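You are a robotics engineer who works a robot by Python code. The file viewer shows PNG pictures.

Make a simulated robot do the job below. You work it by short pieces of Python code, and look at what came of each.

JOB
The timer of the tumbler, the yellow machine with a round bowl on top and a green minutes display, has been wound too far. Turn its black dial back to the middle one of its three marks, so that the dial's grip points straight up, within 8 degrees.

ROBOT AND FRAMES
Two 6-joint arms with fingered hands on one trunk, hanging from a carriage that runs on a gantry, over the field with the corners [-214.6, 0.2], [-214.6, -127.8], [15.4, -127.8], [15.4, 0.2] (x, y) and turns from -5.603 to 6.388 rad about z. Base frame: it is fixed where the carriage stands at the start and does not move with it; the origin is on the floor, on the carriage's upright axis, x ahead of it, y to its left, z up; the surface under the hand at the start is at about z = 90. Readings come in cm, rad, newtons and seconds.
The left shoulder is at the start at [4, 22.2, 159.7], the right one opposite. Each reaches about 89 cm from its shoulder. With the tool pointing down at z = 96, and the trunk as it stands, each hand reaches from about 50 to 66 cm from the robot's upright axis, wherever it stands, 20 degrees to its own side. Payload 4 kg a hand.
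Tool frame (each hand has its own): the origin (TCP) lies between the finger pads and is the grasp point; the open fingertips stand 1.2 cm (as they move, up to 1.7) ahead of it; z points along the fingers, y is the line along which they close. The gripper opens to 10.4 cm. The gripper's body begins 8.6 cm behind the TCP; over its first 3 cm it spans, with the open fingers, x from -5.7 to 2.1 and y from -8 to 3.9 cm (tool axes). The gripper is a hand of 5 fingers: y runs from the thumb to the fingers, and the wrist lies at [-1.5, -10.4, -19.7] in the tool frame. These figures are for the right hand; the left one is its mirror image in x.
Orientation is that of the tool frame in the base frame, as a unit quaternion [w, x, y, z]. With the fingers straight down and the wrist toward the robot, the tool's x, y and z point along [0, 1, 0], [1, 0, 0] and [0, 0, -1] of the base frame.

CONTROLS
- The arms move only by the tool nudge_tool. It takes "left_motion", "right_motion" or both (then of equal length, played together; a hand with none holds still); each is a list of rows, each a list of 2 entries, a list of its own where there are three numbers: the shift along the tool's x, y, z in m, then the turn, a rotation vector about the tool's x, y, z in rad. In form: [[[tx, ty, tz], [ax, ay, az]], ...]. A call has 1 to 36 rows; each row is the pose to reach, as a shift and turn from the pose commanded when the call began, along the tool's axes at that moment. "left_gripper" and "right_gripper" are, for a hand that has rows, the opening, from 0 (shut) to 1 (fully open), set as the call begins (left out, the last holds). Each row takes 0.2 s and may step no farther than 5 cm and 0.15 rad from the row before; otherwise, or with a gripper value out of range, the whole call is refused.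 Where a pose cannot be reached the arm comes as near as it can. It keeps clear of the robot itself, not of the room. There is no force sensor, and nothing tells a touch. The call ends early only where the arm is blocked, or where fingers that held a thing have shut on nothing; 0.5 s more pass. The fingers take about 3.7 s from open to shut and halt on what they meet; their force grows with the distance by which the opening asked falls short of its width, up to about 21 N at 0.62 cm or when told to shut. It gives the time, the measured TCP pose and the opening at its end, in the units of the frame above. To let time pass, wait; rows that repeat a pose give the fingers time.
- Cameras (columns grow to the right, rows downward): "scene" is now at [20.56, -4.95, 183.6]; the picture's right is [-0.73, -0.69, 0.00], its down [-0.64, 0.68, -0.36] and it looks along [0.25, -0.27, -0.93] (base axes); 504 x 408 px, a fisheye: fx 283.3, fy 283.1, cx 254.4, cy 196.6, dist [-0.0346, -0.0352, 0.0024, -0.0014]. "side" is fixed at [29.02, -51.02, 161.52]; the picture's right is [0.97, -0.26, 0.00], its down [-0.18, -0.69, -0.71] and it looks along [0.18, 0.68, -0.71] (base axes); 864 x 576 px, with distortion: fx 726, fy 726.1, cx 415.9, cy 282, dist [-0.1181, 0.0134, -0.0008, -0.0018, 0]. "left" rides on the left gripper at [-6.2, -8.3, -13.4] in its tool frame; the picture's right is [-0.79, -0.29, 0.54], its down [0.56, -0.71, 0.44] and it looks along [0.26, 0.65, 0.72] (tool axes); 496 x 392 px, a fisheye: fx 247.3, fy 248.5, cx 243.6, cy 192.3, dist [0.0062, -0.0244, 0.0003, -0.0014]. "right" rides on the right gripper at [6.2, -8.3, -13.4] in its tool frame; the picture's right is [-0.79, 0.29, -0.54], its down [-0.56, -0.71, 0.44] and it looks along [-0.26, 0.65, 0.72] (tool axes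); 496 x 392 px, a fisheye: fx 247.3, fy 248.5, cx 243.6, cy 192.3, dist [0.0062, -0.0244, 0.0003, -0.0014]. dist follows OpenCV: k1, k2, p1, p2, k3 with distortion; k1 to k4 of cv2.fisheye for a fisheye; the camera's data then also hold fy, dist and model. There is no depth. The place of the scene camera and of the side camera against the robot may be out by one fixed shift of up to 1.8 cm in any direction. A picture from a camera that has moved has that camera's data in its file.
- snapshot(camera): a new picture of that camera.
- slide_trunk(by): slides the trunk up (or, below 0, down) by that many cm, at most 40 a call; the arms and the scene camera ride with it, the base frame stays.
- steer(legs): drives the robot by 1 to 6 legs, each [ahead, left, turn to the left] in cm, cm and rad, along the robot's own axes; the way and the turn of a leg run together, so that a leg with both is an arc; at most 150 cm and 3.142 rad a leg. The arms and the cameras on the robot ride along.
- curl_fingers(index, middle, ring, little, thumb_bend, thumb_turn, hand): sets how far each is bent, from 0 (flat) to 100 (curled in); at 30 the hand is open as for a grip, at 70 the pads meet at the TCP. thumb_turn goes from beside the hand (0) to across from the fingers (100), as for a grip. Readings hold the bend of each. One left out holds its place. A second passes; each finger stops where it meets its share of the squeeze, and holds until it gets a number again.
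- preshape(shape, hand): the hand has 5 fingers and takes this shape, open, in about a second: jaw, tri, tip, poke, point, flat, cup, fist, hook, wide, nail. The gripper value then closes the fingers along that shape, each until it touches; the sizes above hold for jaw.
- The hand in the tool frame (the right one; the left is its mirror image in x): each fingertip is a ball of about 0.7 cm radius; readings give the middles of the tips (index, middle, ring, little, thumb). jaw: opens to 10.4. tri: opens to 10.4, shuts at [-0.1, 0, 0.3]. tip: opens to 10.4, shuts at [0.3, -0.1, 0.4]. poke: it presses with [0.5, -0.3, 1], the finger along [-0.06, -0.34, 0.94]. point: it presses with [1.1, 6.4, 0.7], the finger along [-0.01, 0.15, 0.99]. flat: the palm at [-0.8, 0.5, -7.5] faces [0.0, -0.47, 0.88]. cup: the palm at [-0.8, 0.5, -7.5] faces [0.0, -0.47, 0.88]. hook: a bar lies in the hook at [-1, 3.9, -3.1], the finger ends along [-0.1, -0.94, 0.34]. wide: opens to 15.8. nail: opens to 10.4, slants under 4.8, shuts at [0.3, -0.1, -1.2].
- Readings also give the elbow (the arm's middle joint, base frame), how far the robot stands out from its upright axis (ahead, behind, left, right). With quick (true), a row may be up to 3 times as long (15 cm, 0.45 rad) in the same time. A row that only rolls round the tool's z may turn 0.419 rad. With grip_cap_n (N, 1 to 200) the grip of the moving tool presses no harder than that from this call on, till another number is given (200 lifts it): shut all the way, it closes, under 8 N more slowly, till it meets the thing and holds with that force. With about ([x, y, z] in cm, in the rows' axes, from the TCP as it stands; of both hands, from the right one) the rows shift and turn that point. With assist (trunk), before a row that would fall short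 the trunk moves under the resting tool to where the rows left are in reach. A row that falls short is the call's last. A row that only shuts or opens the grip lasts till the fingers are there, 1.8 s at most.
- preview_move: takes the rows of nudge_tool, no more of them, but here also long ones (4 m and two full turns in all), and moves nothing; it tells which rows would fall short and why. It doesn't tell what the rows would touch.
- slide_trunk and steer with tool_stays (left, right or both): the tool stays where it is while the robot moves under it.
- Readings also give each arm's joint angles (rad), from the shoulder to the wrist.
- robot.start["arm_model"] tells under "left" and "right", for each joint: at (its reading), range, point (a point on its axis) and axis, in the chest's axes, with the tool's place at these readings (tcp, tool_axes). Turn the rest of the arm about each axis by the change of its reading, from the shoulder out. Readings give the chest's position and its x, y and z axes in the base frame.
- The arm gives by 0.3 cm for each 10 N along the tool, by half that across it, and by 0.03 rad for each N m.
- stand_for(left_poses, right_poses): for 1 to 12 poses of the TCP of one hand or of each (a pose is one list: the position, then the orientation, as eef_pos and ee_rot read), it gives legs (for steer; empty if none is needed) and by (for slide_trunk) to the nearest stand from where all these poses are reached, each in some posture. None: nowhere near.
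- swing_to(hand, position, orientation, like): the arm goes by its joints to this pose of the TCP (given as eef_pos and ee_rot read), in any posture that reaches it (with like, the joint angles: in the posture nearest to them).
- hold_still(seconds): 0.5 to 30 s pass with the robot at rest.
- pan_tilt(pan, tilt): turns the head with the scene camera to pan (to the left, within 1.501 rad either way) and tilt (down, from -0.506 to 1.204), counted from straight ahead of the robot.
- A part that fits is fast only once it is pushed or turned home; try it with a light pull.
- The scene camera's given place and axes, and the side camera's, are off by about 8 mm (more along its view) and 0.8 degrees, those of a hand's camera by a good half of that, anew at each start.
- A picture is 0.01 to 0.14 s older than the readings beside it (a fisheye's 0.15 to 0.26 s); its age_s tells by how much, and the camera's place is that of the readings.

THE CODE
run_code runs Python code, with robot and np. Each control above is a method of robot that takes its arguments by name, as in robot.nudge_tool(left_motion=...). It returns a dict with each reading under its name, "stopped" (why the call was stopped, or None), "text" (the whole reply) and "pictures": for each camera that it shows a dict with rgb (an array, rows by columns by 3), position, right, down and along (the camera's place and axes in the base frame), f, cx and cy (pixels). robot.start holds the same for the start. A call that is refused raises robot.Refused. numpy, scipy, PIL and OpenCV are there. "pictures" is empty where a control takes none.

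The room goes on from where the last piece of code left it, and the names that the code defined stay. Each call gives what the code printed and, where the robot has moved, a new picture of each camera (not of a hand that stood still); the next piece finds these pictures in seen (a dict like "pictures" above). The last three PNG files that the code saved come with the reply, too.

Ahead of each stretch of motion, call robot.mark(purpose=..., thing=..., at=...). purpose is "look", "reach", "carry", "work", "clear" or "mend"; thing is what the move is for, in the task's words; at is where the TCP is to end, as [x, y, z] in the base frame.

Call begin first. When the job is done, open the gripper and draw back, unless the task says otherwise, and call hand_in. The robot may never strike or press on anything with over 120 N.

Request:
begin()

```text
The code runs in /workdir/runs/start0.
t: 0.0
left_eef_pos: [59.55, 18.66, 112.23]
left_ee_rot: [-0.001, 0.707, 0.708, 0.0]
left_width: 10.33
left_shape: jaw
left_bend: [30.0, 30.0, 30.0, 30.0, 30.0, 98.0]
left_fingertips: [[-1.08, 5.87, 0.35], [1.01, 5.83, 0.35], [3.12, 5.88, -0.02], [5.53, 5.53, -1.73], [0.01, -5.86, 0.18]]
left_joint angles: [0.335, -0.201, 0.0, 1.424, -0.213, -1.119, 0.031]
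left_elbow: [17.95, 15.51, 128.64]
right_eef_pos: [57.05, -24.89, 107.21]
right_ee_rot: [0.0, 0.707, 0.707, 0.0]
right_width: 10.36
right_shape: jaw
right_bend: [30.0, 30.0, 30.0, 30.0, 30.0, 98.0]
right_fingertips: [[1.11, 5.78, 0.25], [-0.93, 5.86, 0.38], [-3.02, 5.85, 0.0], [-5.44, 5.49, -1.84], [0.02, -5.88, 0.19]]
right_joint angles: [0.253, -0.054, 0.0, 1.405, -0.059, -1.012, 0.01]
right_elbow: [15.63, -20.63, 127.03]
trunk travel left (down, up): [-77.0, 3.0]
robot x, y, heading: [0.22, -0.16, 0.002]
stands out: [67.0, 9.4, 28.8, 31.0]
chest position: [0.07, -0.05, 159.8]
chest axes: [[1.0, 0.0, 0.0], [0.0, 1.0, 0.0], [0.0, 0.0, 1.0]]
head pan, tilt: [-0.815, 1.197]
at 0 s; pictures: scene, right, left, side
```

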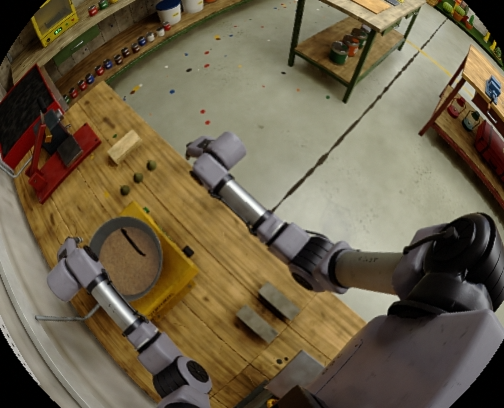

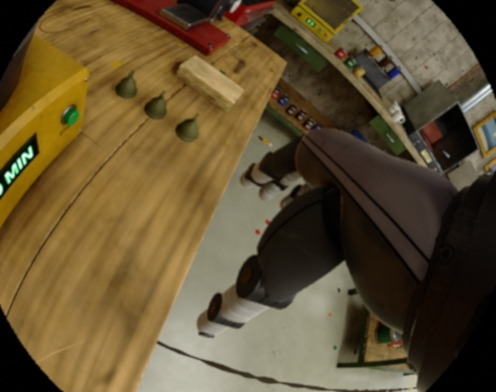

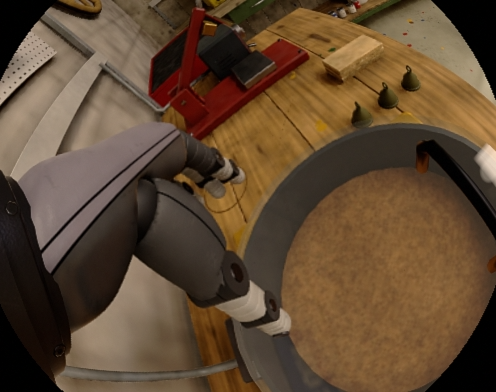

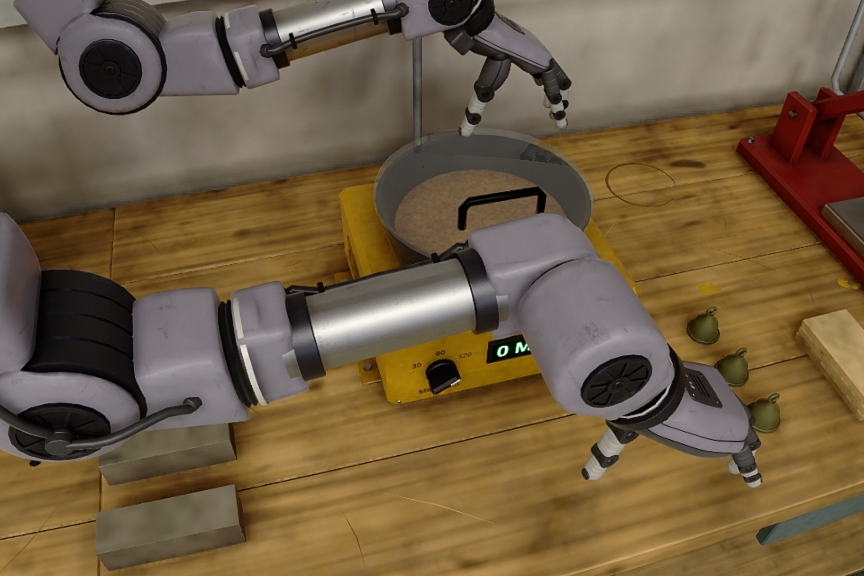

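```python
from PIL import Image
import cv2
S=robot.start
print(S.keys())
for k,v in S['pictures'].items():
    print(k,{a:b for a,b in v.items() if a!='rgb'})
print(S['arm_model'])
def crop(p,x0,y0,x1,y1,s,name):
    im=Image.fromarray(p['rgb']).crop((x0,y0,x1,y1)).resize(((x1-x0)*s,(y1-y0)*s),Image.BICUBIC); im.save(name)
crop(S['pictures']['side'],380,320,540,420,7,'a.png')
crop(S['pictures']['scene'],100,180,240,320,7,'b.png')
```

```text
dict_keys(['stopped', 'text', 't', 'left_eef_pos', 'left_ee_rot', 'left_width', 'left_shape', 'left_bend', 'left_fingertips', 'left_joint angles', 'left_elbow', 'right_eef_pos', 'right_ee_rot', 'right_width', 'right_shape', 'right_bend', 'right_fingertips', 'right_joint angles', 'right_elbow', 'trunk travel left (down, up)', 'robot x, y, heading', 'stands out', 'chest position', 'chest axes', 'head pan, tilt', 'pictures', 'arm_model'])
scene {'position': array([ 20.56,  -4.95, 183.6 ]), 'right': array([-0.7275, -0.6861,  0.    ]), 'down': array([-0.6389,  0.6774, -0.3646]), 'along': array([ 0.2501, -0.2652, -0.9312]), 'f': 283.3, 'cx': 254.4, 'cy': 196.6, 'fy': 283.1, 'dist': array([-0.0346, -0.0352,  0.0024, -0.0014]), 'model': 'fisheye', 'age_s': 0.203}
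right {'position': array([ 48.67, -18.81, 120.58]), 'right': array([ 0.2883, -0.7889,  0.5427]), 'down': array([-0.706 , -0.558 , -0.4361]), 'along': array([ 0.6468, -0.2575, -0.7179]), 'f': 247.3, 'cx': 243.6, 'cy': 192.3, 'fy': 248.5, 'dist': array([ 0.0062, -0.0244,  0.0003, -0.0014]), 'model': 'fisheye', 'age_s': 0.255}
left {'position': array([ 51.  ,  12.55, 125.5 ]), 'right': array([-0.2886, -0.7888, -0.5427]), 'down': array([-0.7061,  0.5582, -0.4357]), 'along': array([ 0.6465,  0.2575, -0.7181]), 'f': 247.3, 'cx': 243.6, 'cy': 192.3, 'fy': 248.5, 'dist': array([ 0.0062, -0.0244,  0.0003, -0.0014]), 'model': 'fisheye', 'age_s': 0.219}
side {'position': array([ 29.02, -51.02, 161.52]), 'right': array([ 0.9668, -0.2555,  0.    ]), 'down': array([-0.1811, -0.6853, -0.7054]), 'along': array([ 0.1802,  0.6819, -0.7089]), 'f': 726.0, 'cx': 415.9, 'cy': 282.0, 'fy': 726.1, 'dist': array([-0.1181,  0.0134, -0.0008, -0.0018,  0.    ]), 'model': 'radial', 'age_s': 0.076}
{'left': {'at': [0.33598, -0.20019, 0.0, 1.42471, -0.21223, -1.11788, 0.03211], 'range': [[-1.15192, 2.96706], [-0.40143, 2.56563], [0.0, 0.0], [0.03491, 2.51327], [-2.86234, 2.86234], [-2.00713, 2.00713], [-3.00197, 3.00197]], 'point': [[4.0, 15.24, 0.0], [4.0, 22.3, 0.0], [7.33, 20.25, -9.55], [17.97, 15.46, -30.84], [28.22, 14.57, -31.87], [48.99, 20.22, -27.72], [52.3, 20.22, -32.12]], 'axis': [[0.0, -1.0, 0.0], [0.9441, 0.0, 0.3296], [0.0, 0.0, 0.0], [-0.0655, -0.98, 0.1877], [-0.9811, 0.0289, -0.1914], [-0.0257, -0.9995, -0.0194], [-0.6018, 0.0, 0.7986]], 'slides': [False, False, False, False, False, False, False], 'tcp': [59.43, 18.72, -47.45], 'tool_axes': [[0.0, 1.0, 0.0001], [1.0, 0.0, 0.0], [0.0, 0.0001, -1.0]]}, 'right': {'at': [0.25307, -0.05428, 0.0, 1.40534, -0.05917, -1.01281, 0.01065], 'range':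 [[-1.15192, 2.96706], [-0.40143, 2.56563], [0.0, 0.0], [0.03491, 2.51327], [-2.86234, 2.86234], [-2.00713, 2.00713], [-3.00197, 3.00197]], 'point': [[4.0, -15.23, 0.0], [4.0, -22.3, 0.0], [6.58, -21.74, -9.98], [15.53, -20.43, -32.51], [25.64, -20.18, -34.65], [46.62, -26.25, -32.77], [49.93, -26.25, -37.16]], 'axis': [[0.0, -1.0, 0.0], [-0.9681, 0.0, -0.2504], [0.0, 0.0, 0.0], [0.0136, -0.9985, -0.0526], [0.9961, 0.0089, 0.0877], [0.0084, -0.9999, 0.0063], [0.6018, 0.0, -0.7986]], 'slides': [False, False, False, False, False, False, False], 'tcp': [57.06, -24.75, -52.49], 'tool_axes': [[0.0, 1.0, 0.0001], [1.0, 0.0, 0.0], [0.0, 0.0001, -1.0]]}}
at 0 s; pictures: a.png, b.png
```

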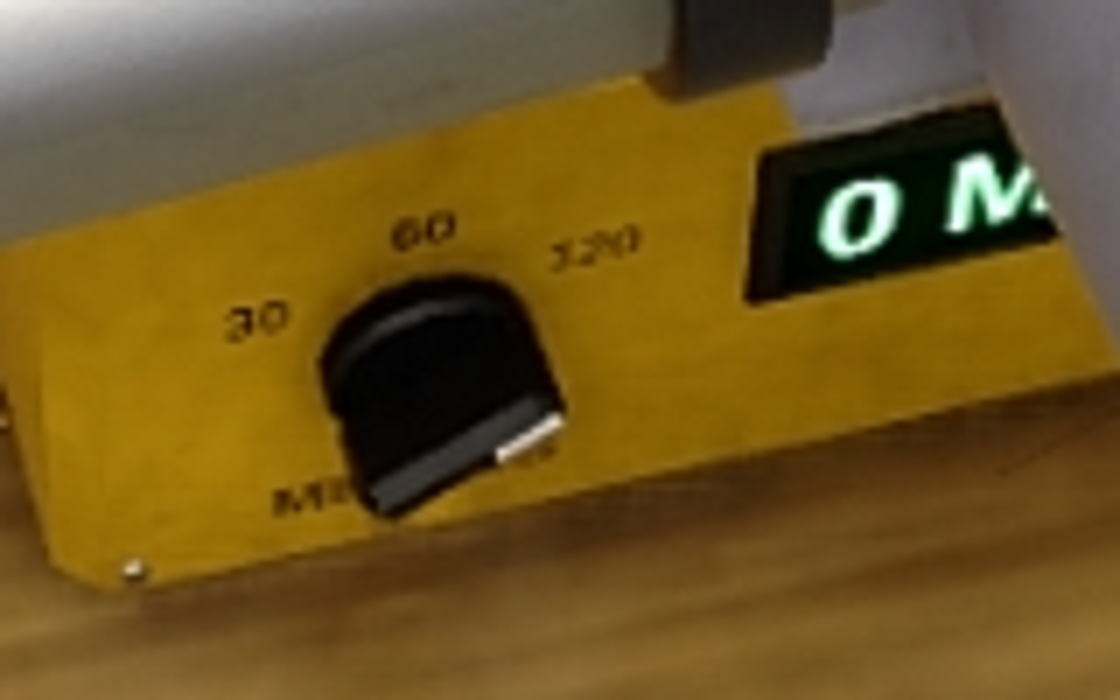

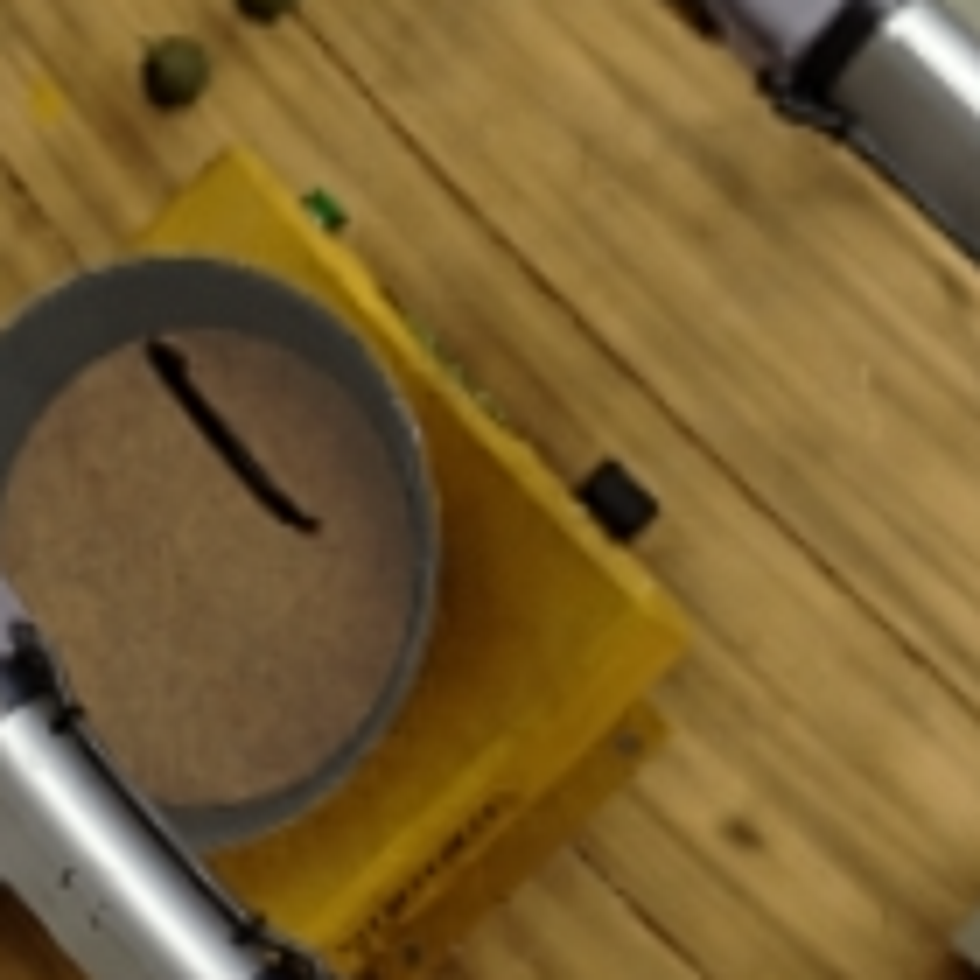

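```python
def Kmat(p): return np.array([[p['f'],0,p['cx']],[0,p['fy'],p['cy']],[0,0,1.]])
def Rcam(p): return np.array([p['right'],p['down'],p['along']]).T
def ray(p,u,v):
    pt=np.array([[[u,v]]],float)
    if p['model']=='fisheye': n=cv2.fisheye.undistortPoints(pt,Kmat(p),np.array(p['dist'],float))[0,0]
    else: n=cv2.undistortPoints(pt,Kmat(p),np.array(p['dist'],float))[0,0]
    d=Rcam(p)@np.array([n[0],n[1],1]); return np.array(p['position'],float),d/np.linalg.norm(d)
def proj(p,X):
    X=np.atleast_2d(np.array(X,float)); c=(X-np.array(p['position']))@Rcam(p)
    if p['model']=='fisheye':
        r=np.hypot(c[:,0],c[:,1]); th=np.arctan2(r,c[:,2]); k=p['dist']
        td=th*(1+k[0]*th**2+k[1]*th**4+k[2]*th**6+k[3]*th**8)
        return np.c_[p['cx']+p['f']*td*c[:,0]/r,p['cy']+p['fy']*td*c[:,1]/r]
    return cv2.projectPoints(c,np.zeros(3),np.zeros(3),Kmat(p),np.array(p['dist'],float))[0][:,0]
def tri(*rs):
    A=np.zeros((3,3));b=np.zeros(3)
    for o,d in rs:
        M=np.eye(3)-np.outer(d,d);A+=M;b+=M@o
    X=np.linalg.solve(A,b)
    return X.round(2),[round(float(np.linalg.norm(np.cross(X-o,d))),2) for o,d in rs]
def onz(p,u,v,z):
    o,d=ray(p,u,v); return (o+d*(z-o[2])/d[2]).round(2)
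P=S['pictures']; sd=P['side']; sc=P['scene']; rc=P['right']; lc=P['left']
A=lambda x,y:(380+x/7-.5,320+y/7-.5)
B=lambda x,y:(100+x/7-.5,180+y/7-.5)
print('grip tip white',tri(ray(sd,*A(555,400)),ray(sc,*B(612,460))))
print('grip tail',tri(ray(sd,*A(368,490)),ray(sc,*B(657,510))))
print('bells',tri(ray(sd,703,327),ray(sc,125,190),ray(rc,126,86),ray(lc,361,117)))
print('bells',tri(ray(sd,733,368),ray(sc,138,178),ray(rc,156,106),ray(lc,387,97)))
print('bells',tri(ray(sd,764,414),ray(sc,151.5,165),ray(rc,187,130),ray(lc,410,80)))
print('green',tri(ray(sc,*B(325,210)),ray(rc,72,116)))
for nm,uv in dict(bl=A(90,590),br=A(1110,375)).items(): print(nm,onz(sd,*uv,90),onz(sd,*uv,91))
crop(sd,330,100,660,420,3,'a.png')
crop(rc,0,0,260,260,4,'b.png')
crop(sc,0,60,380,408,3,'c.png')
```

```text
grip tip white (array([47.68, -2.9 , 95.08]), [0.9, 0.9])
grip tail (array([44.7 , -2.79, 93.63]), [1.06, 1.06])
bells (array([81.73, -0.68, 90.54]), [0.06, 2.38, 1.21, 1.41])
bells (array([81.73, -7.81, 90.69]), [0.14, 2.36, 1.23, 1.31])
bells (array([ 81.7 , -15.03,  90.66]), [0.17, 2.43, 1.47, 1.16])
green (array([69.05, -0.32, 91.6 ]), [1.25, 1.25])
bl [39.24 -1.35 90.  ] [39.1  -2.04 91.  ]
br [57.8  -1.53 90.  ] [57.4  -2.22 91.  ]
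at 0 s; pictures: a.png, b.png, c.png
```

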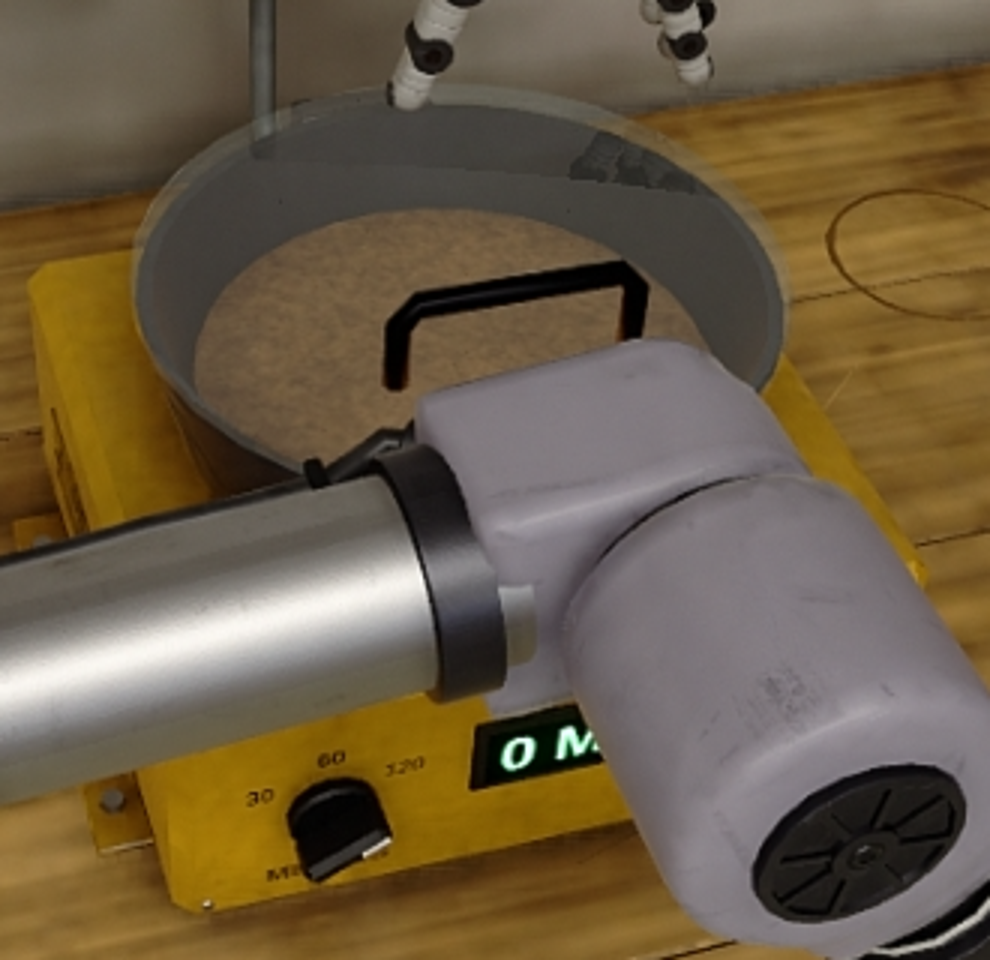

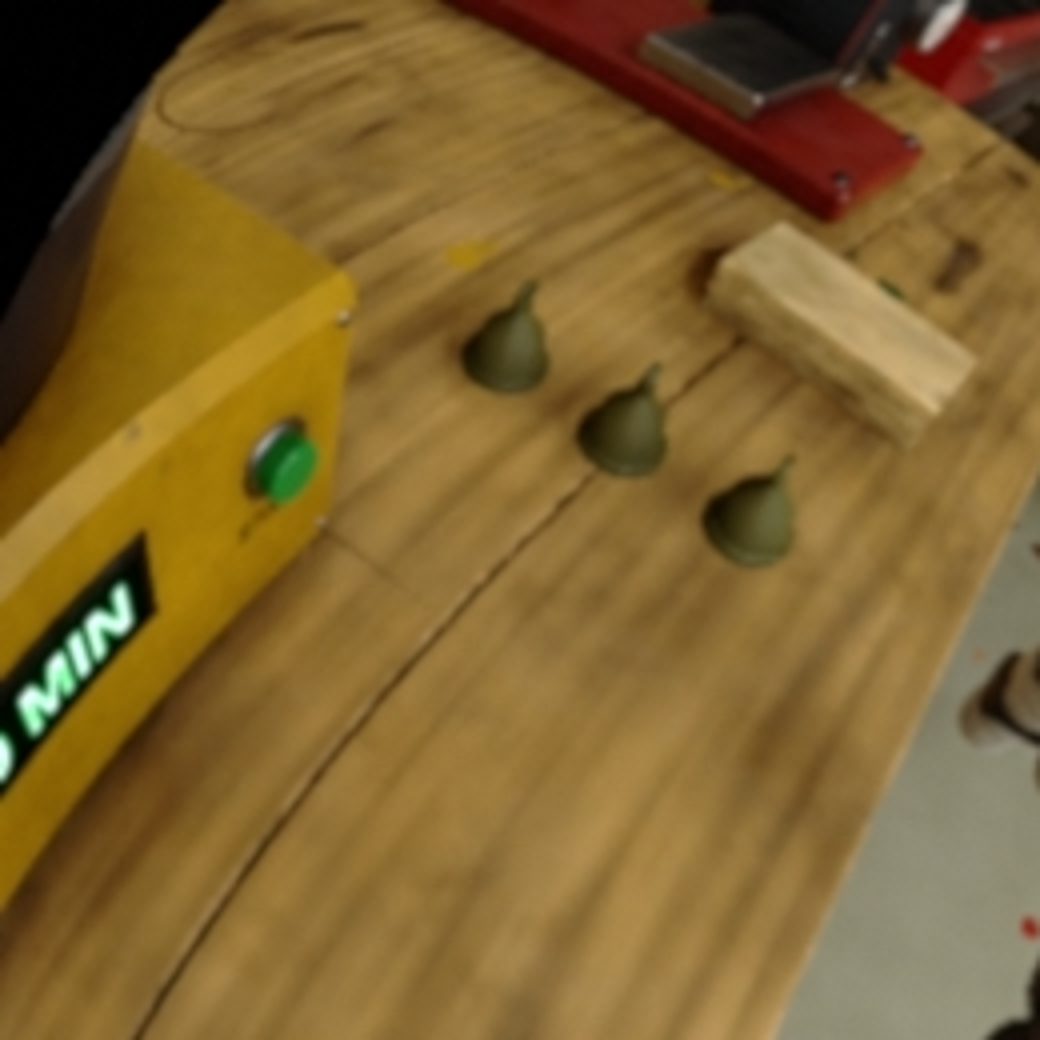

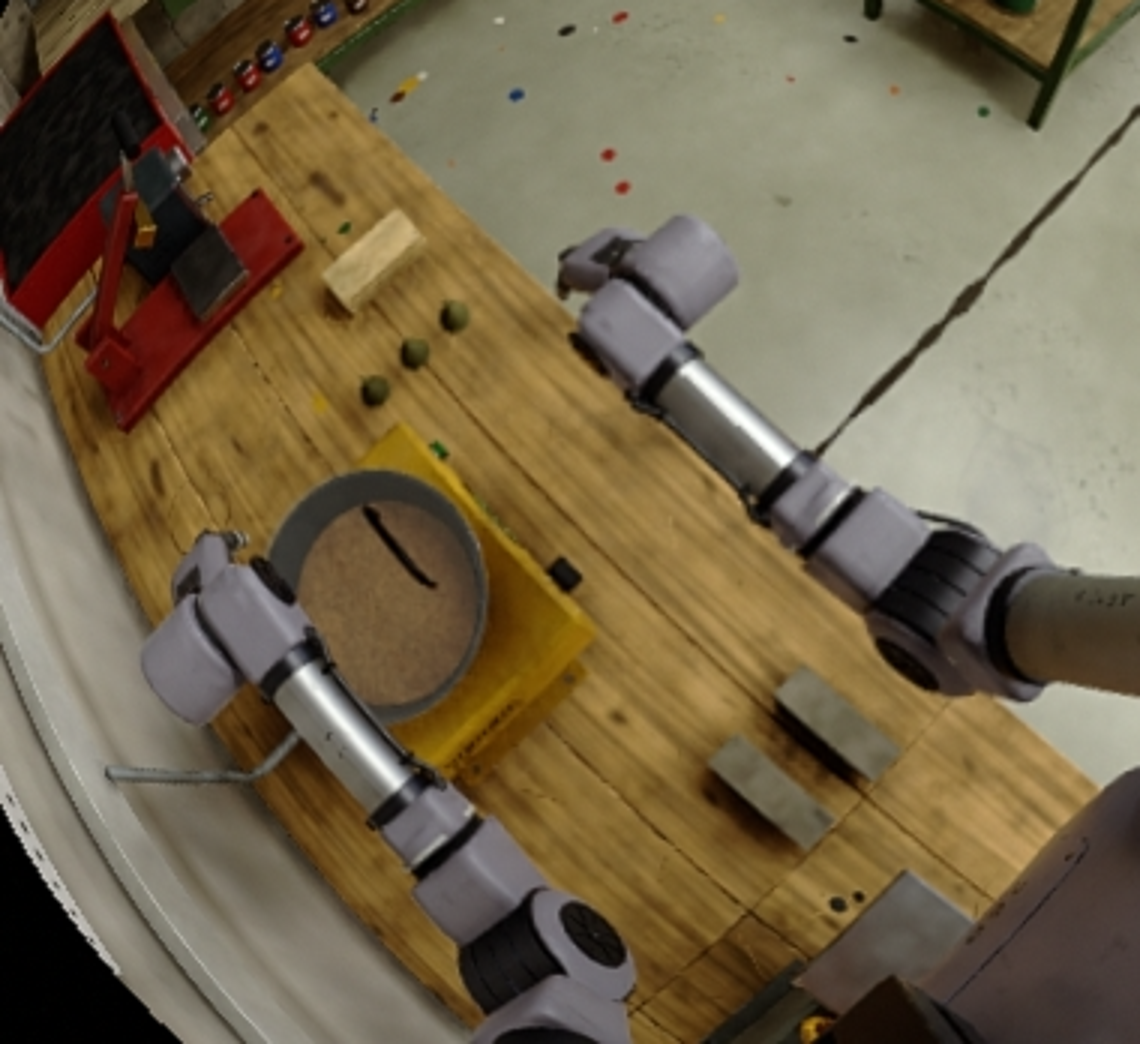

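```python
from PIL import ImageDraw
from scipy.spatial.transform import Rotation as Rot
def Rq(q): return Rot.from_quat([q[1],q[2],q[3],q[0]]).as_matrix()
def qR(R):
    q=Rot.from_matrix(R).as_quat(); return [float(q[3]),float(q[0]),float(q[1]),float(q[2])]
def tips(r,h): return np.array(r[h+'_eef_pos'])+np.array(r[h+'_fingertips'])@Rq(r[h+'_ee_rot']).T
def zoom(p,x0,y0,x1,y1,s,pts=None,gam=1.0,grid=10):
    a=(255*(p['rgb']/255.)**gam).astype(np.uint8)
    im=Image.fromarray(a).crop((x0,y0,x1,y1)).resize(((x1-x0)*s,(y1-y0)*s),Image.BICUBIC)
    d=ImageDraw.Draw(im)
    for x in range((x0//grid+1)*grid,x1,grid):
        X=(x-x0+.5)*s; d.line([X,0,X,8],fill='cyan'); d.text((X+2,8),str(x),fill='cyan')
    for y in range((y0//grid+1)*grid,y1,grid):
        Y=(y-y0+.5)*s; d.line([0,Y,8,Y],fill='cyan'); d.text((10,Y-5),str(y),fill='cyan')
    if pts is not None:
        for u,v in pts:
            X=(u-x0+.5)*s;Y=(v-y0+.5)*s; d.ellipse([X-2,Y-2,X+2,Y+2],fill='red')
    return im
def hcat(*ims):
    o=Image.new('RGB',(sum(i.width for i in ims),max(i.height for i in ims)));x=0
    for i in ims: o.paste(i,(x,0));x+=i.width
    return o
zoom(sd,430,0,600,150,6,proj(sd,tips(S,'left'))).save('a.png')
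zoom(sd,570,350,790,500,6,proj(sd,tips(S,'right'))).save('b.png')
zoom(rc,180,120,360,350,5,proj(rc,tips(S,'right')),gam=.6).save('c.png')
print(proj(sd,tips(S,'left')),proj(sd,tips(S,'right')),proj(rc,tips(S,'right')),proj(lc,tips(S,'left')))
```

```text
[[559.14397849 131.07853681]
 [552.26914106 122.07686122]
 [546.54488135 110.68775694]
 [538.37353919  89.65267638]
 [466.0279931  138.12215216]] [[702.76063809 434.75479562]
 [714.48550798 454.13379822]
 [727.79894504 471.86019061]
 [746.0121786  486.1359372 ]
 [589.65735264 476.88380061]] [[251.0692949  176.54223027]
 [269.24290183 190.57520767]
 [290.10737826 202.30782203]
 [324.03799221 211.99572247]
 [211.57178821 322.76509803]] [[234.65590029 174.90470062]
 [215.61074596 189.50934405]
 [194.6478776  200.91447859]
 [162.07928779 210.95034723]
 [272.90572014 320.14125015]]
at 0 s; pictures: a.png, b.png, c.png
```

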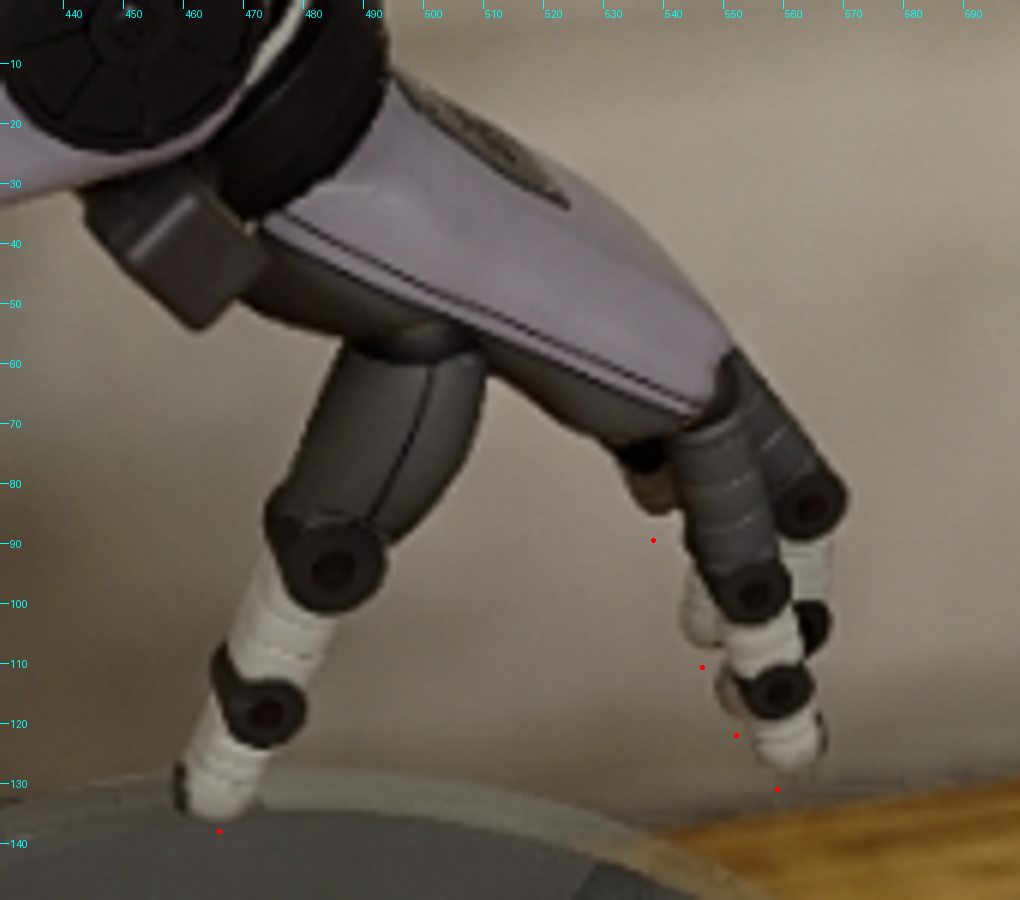

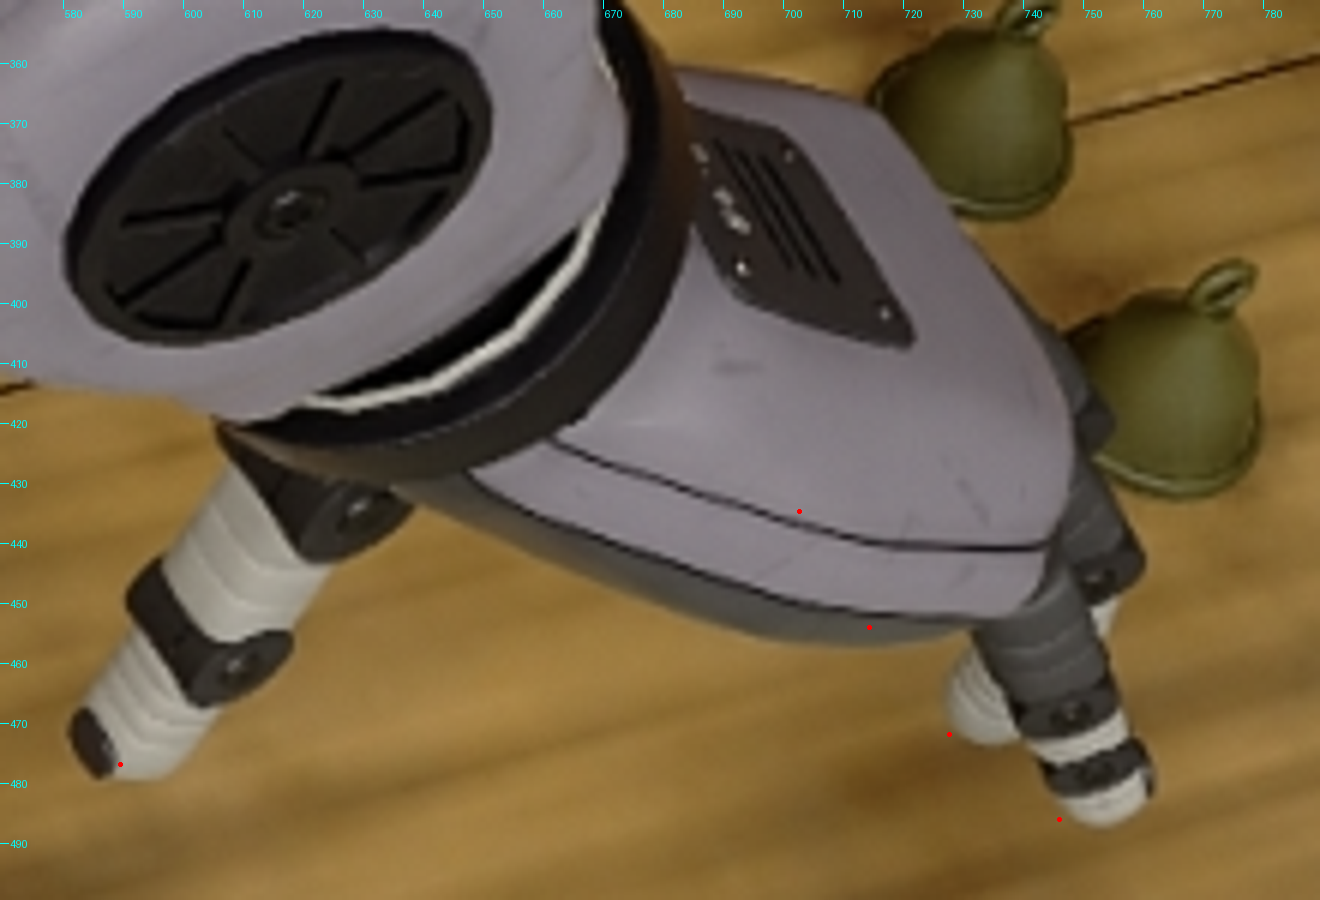

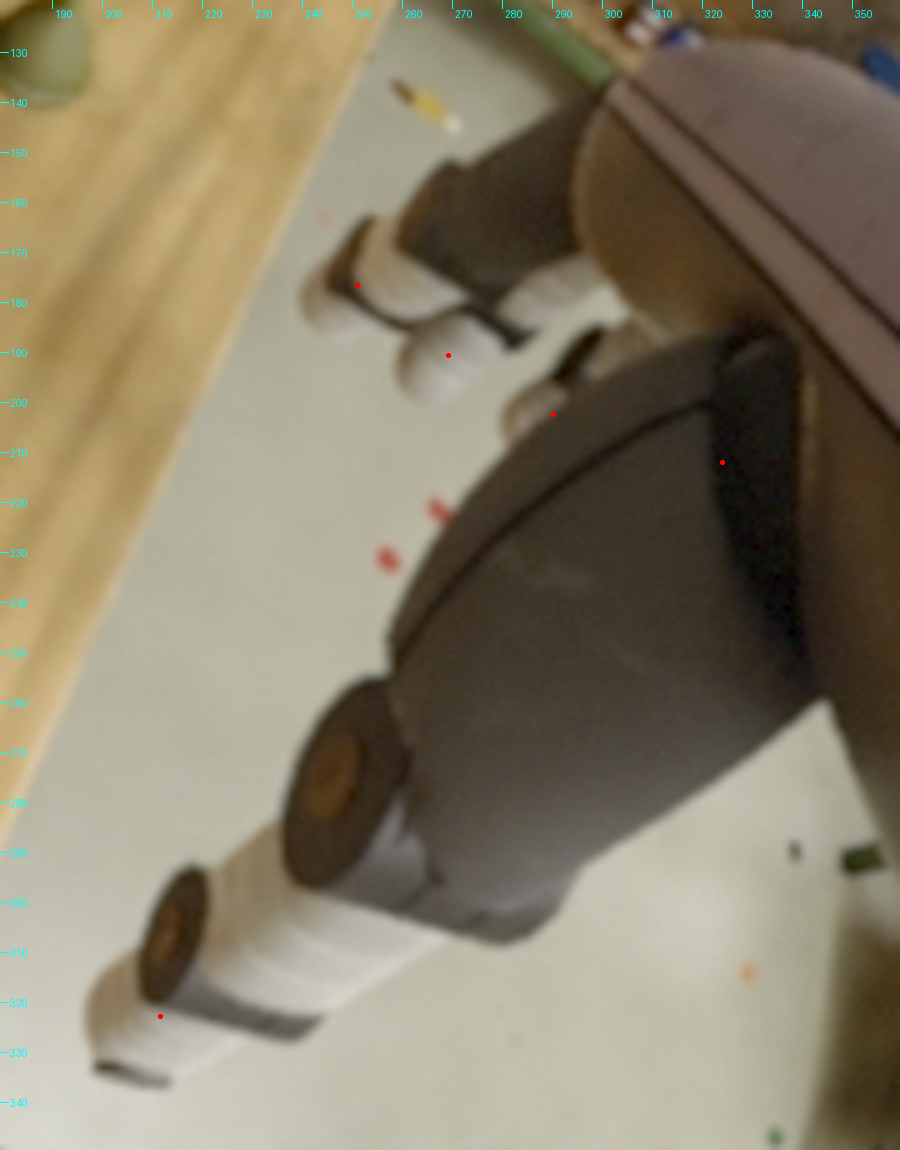

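```python
hcat(zoom(sd,670,260,864,440,5,grid=20),zoom(sc,90,120,170,220,8)).save('a.png')
hcat(zoom(rc,100,30,260,150,6),zoom(lc,300,20,440,140,6)).save('b.png')
hcat(zoom(lc,180,140,300,345,5,proj(lc,tips(S,'left')),gam=.7),zoom(sc,225,275,310,350,10)).save('c.png')
```

```text
at 0 s; pictures: a.png, b.png, c.png
```

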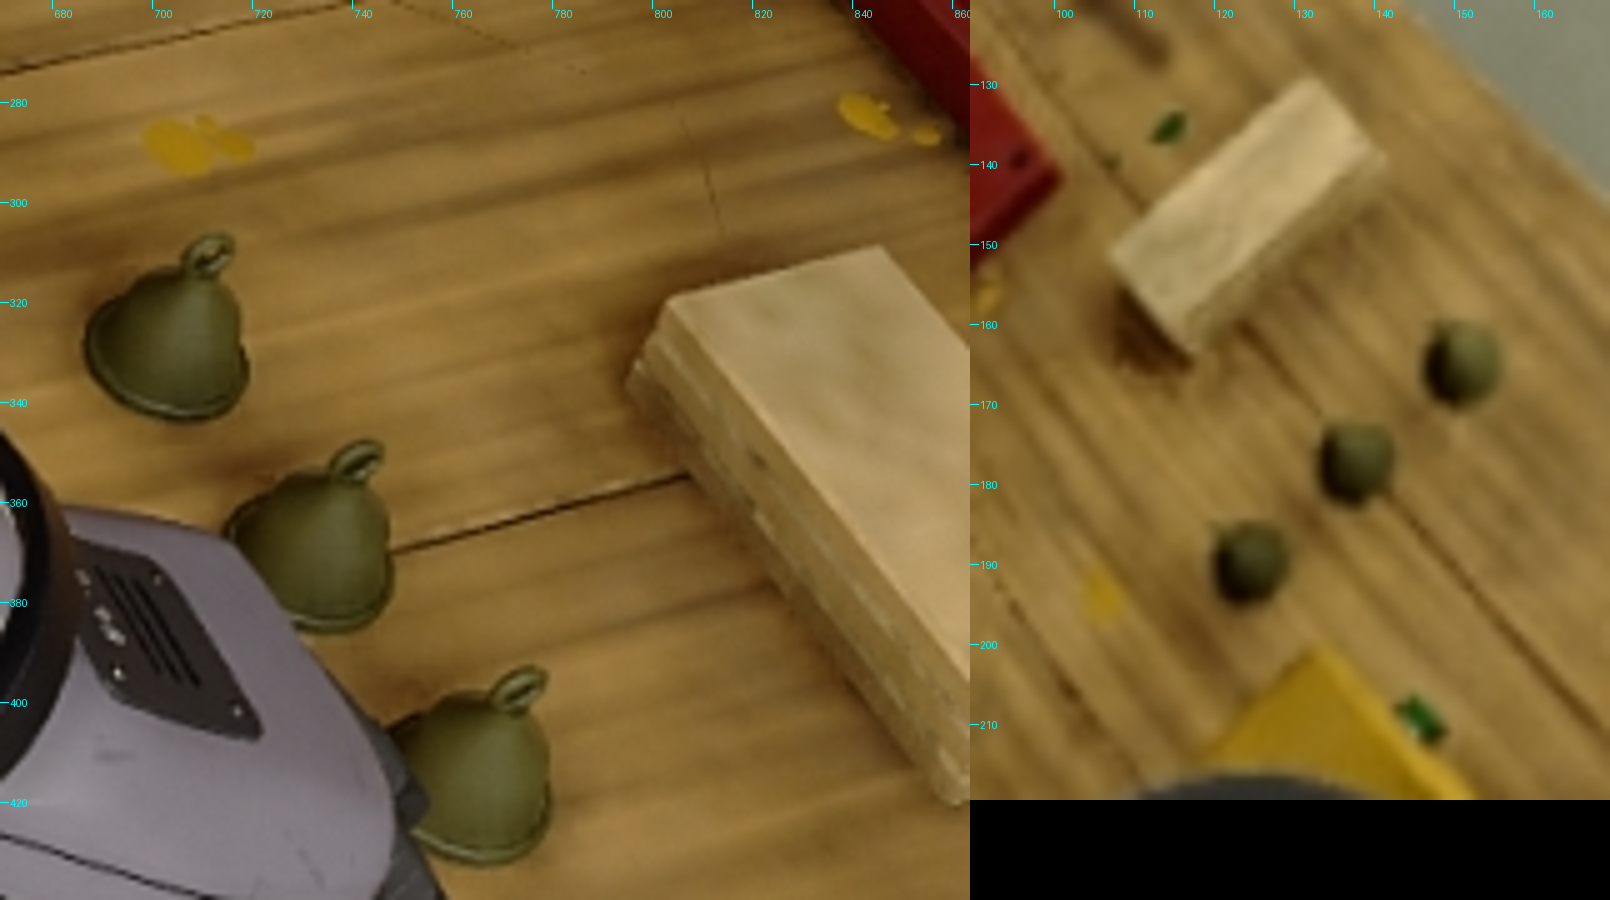

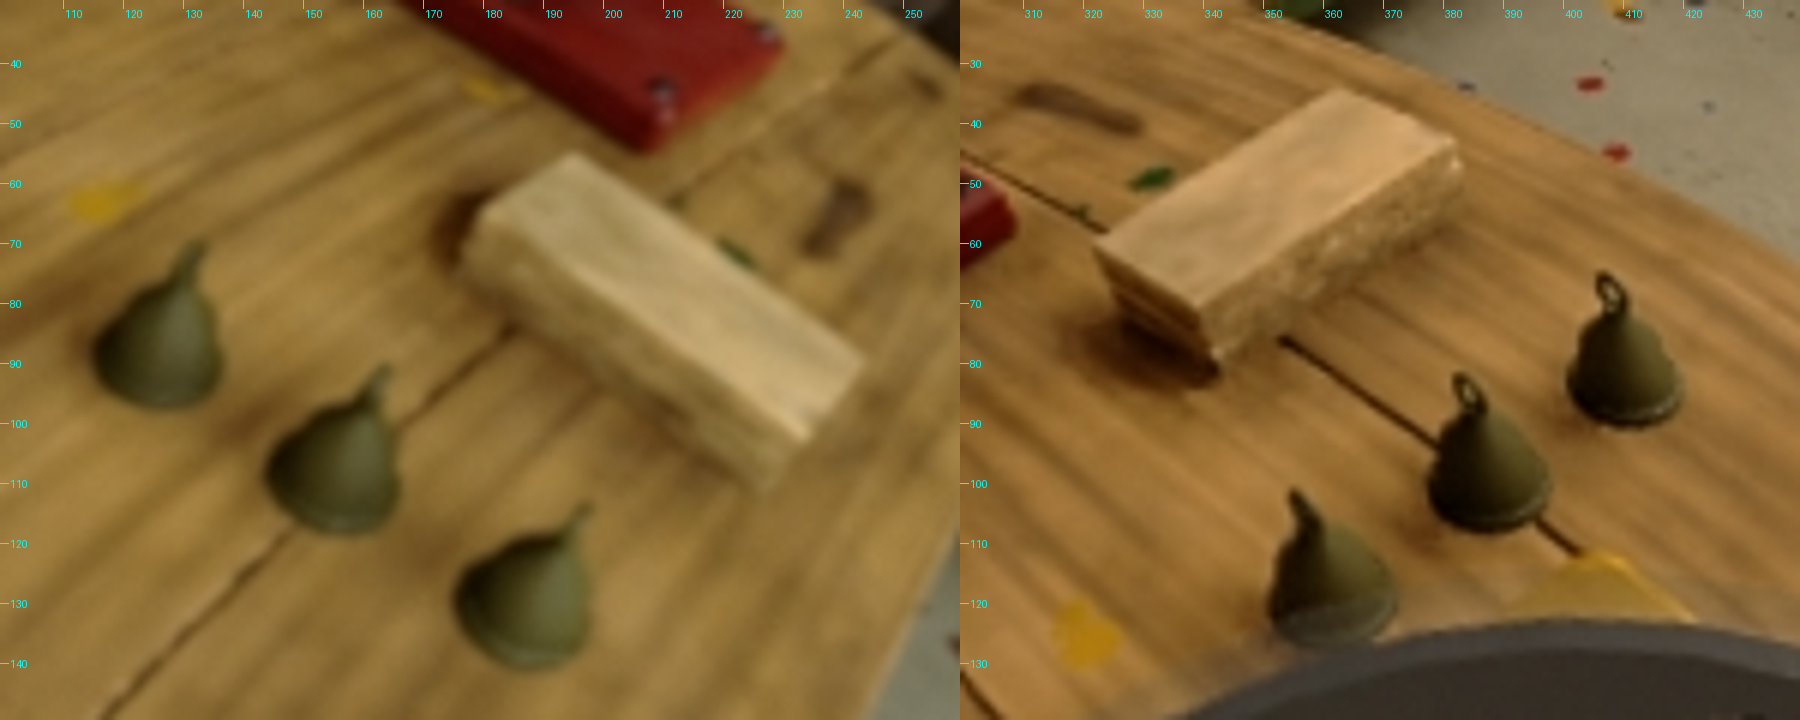

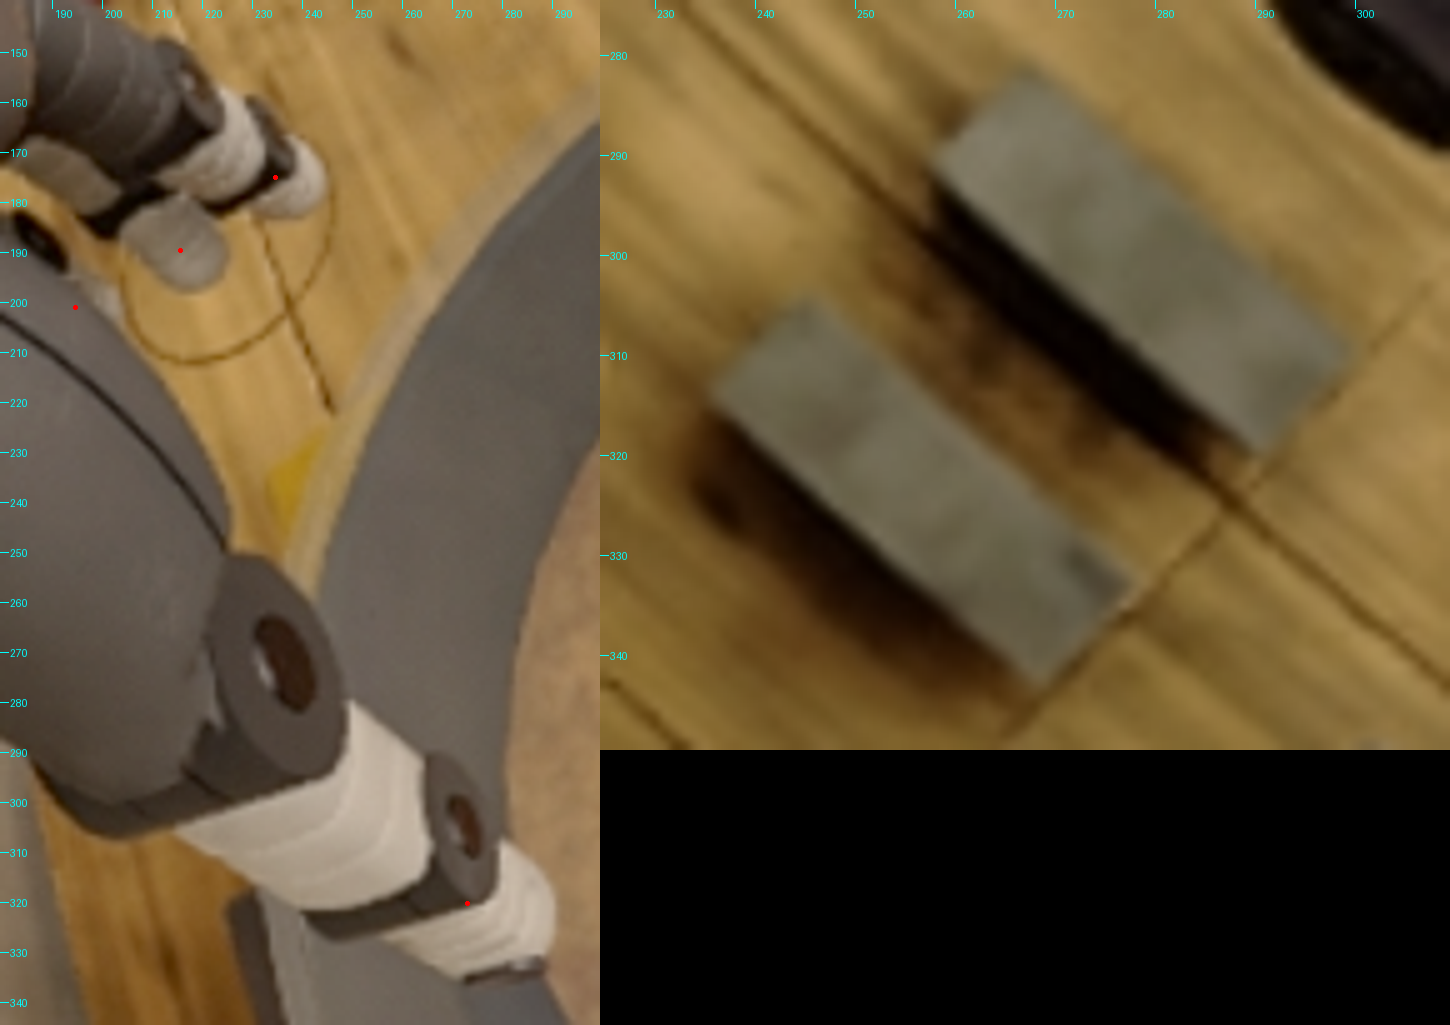

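```python
zoom(sd,80,410,260,576,6).save('d.png')
zoom(sd,405,342,480,402,16,gam=.6,grid=5).save('e.png')
hcat(zoom(sd,345,180,555,410,4),zoom(sc,110,195,205,300,9,gam=.7)).save('f.png')
```

```text
at 0 s; pictures: d.png, e.png, f.png
```

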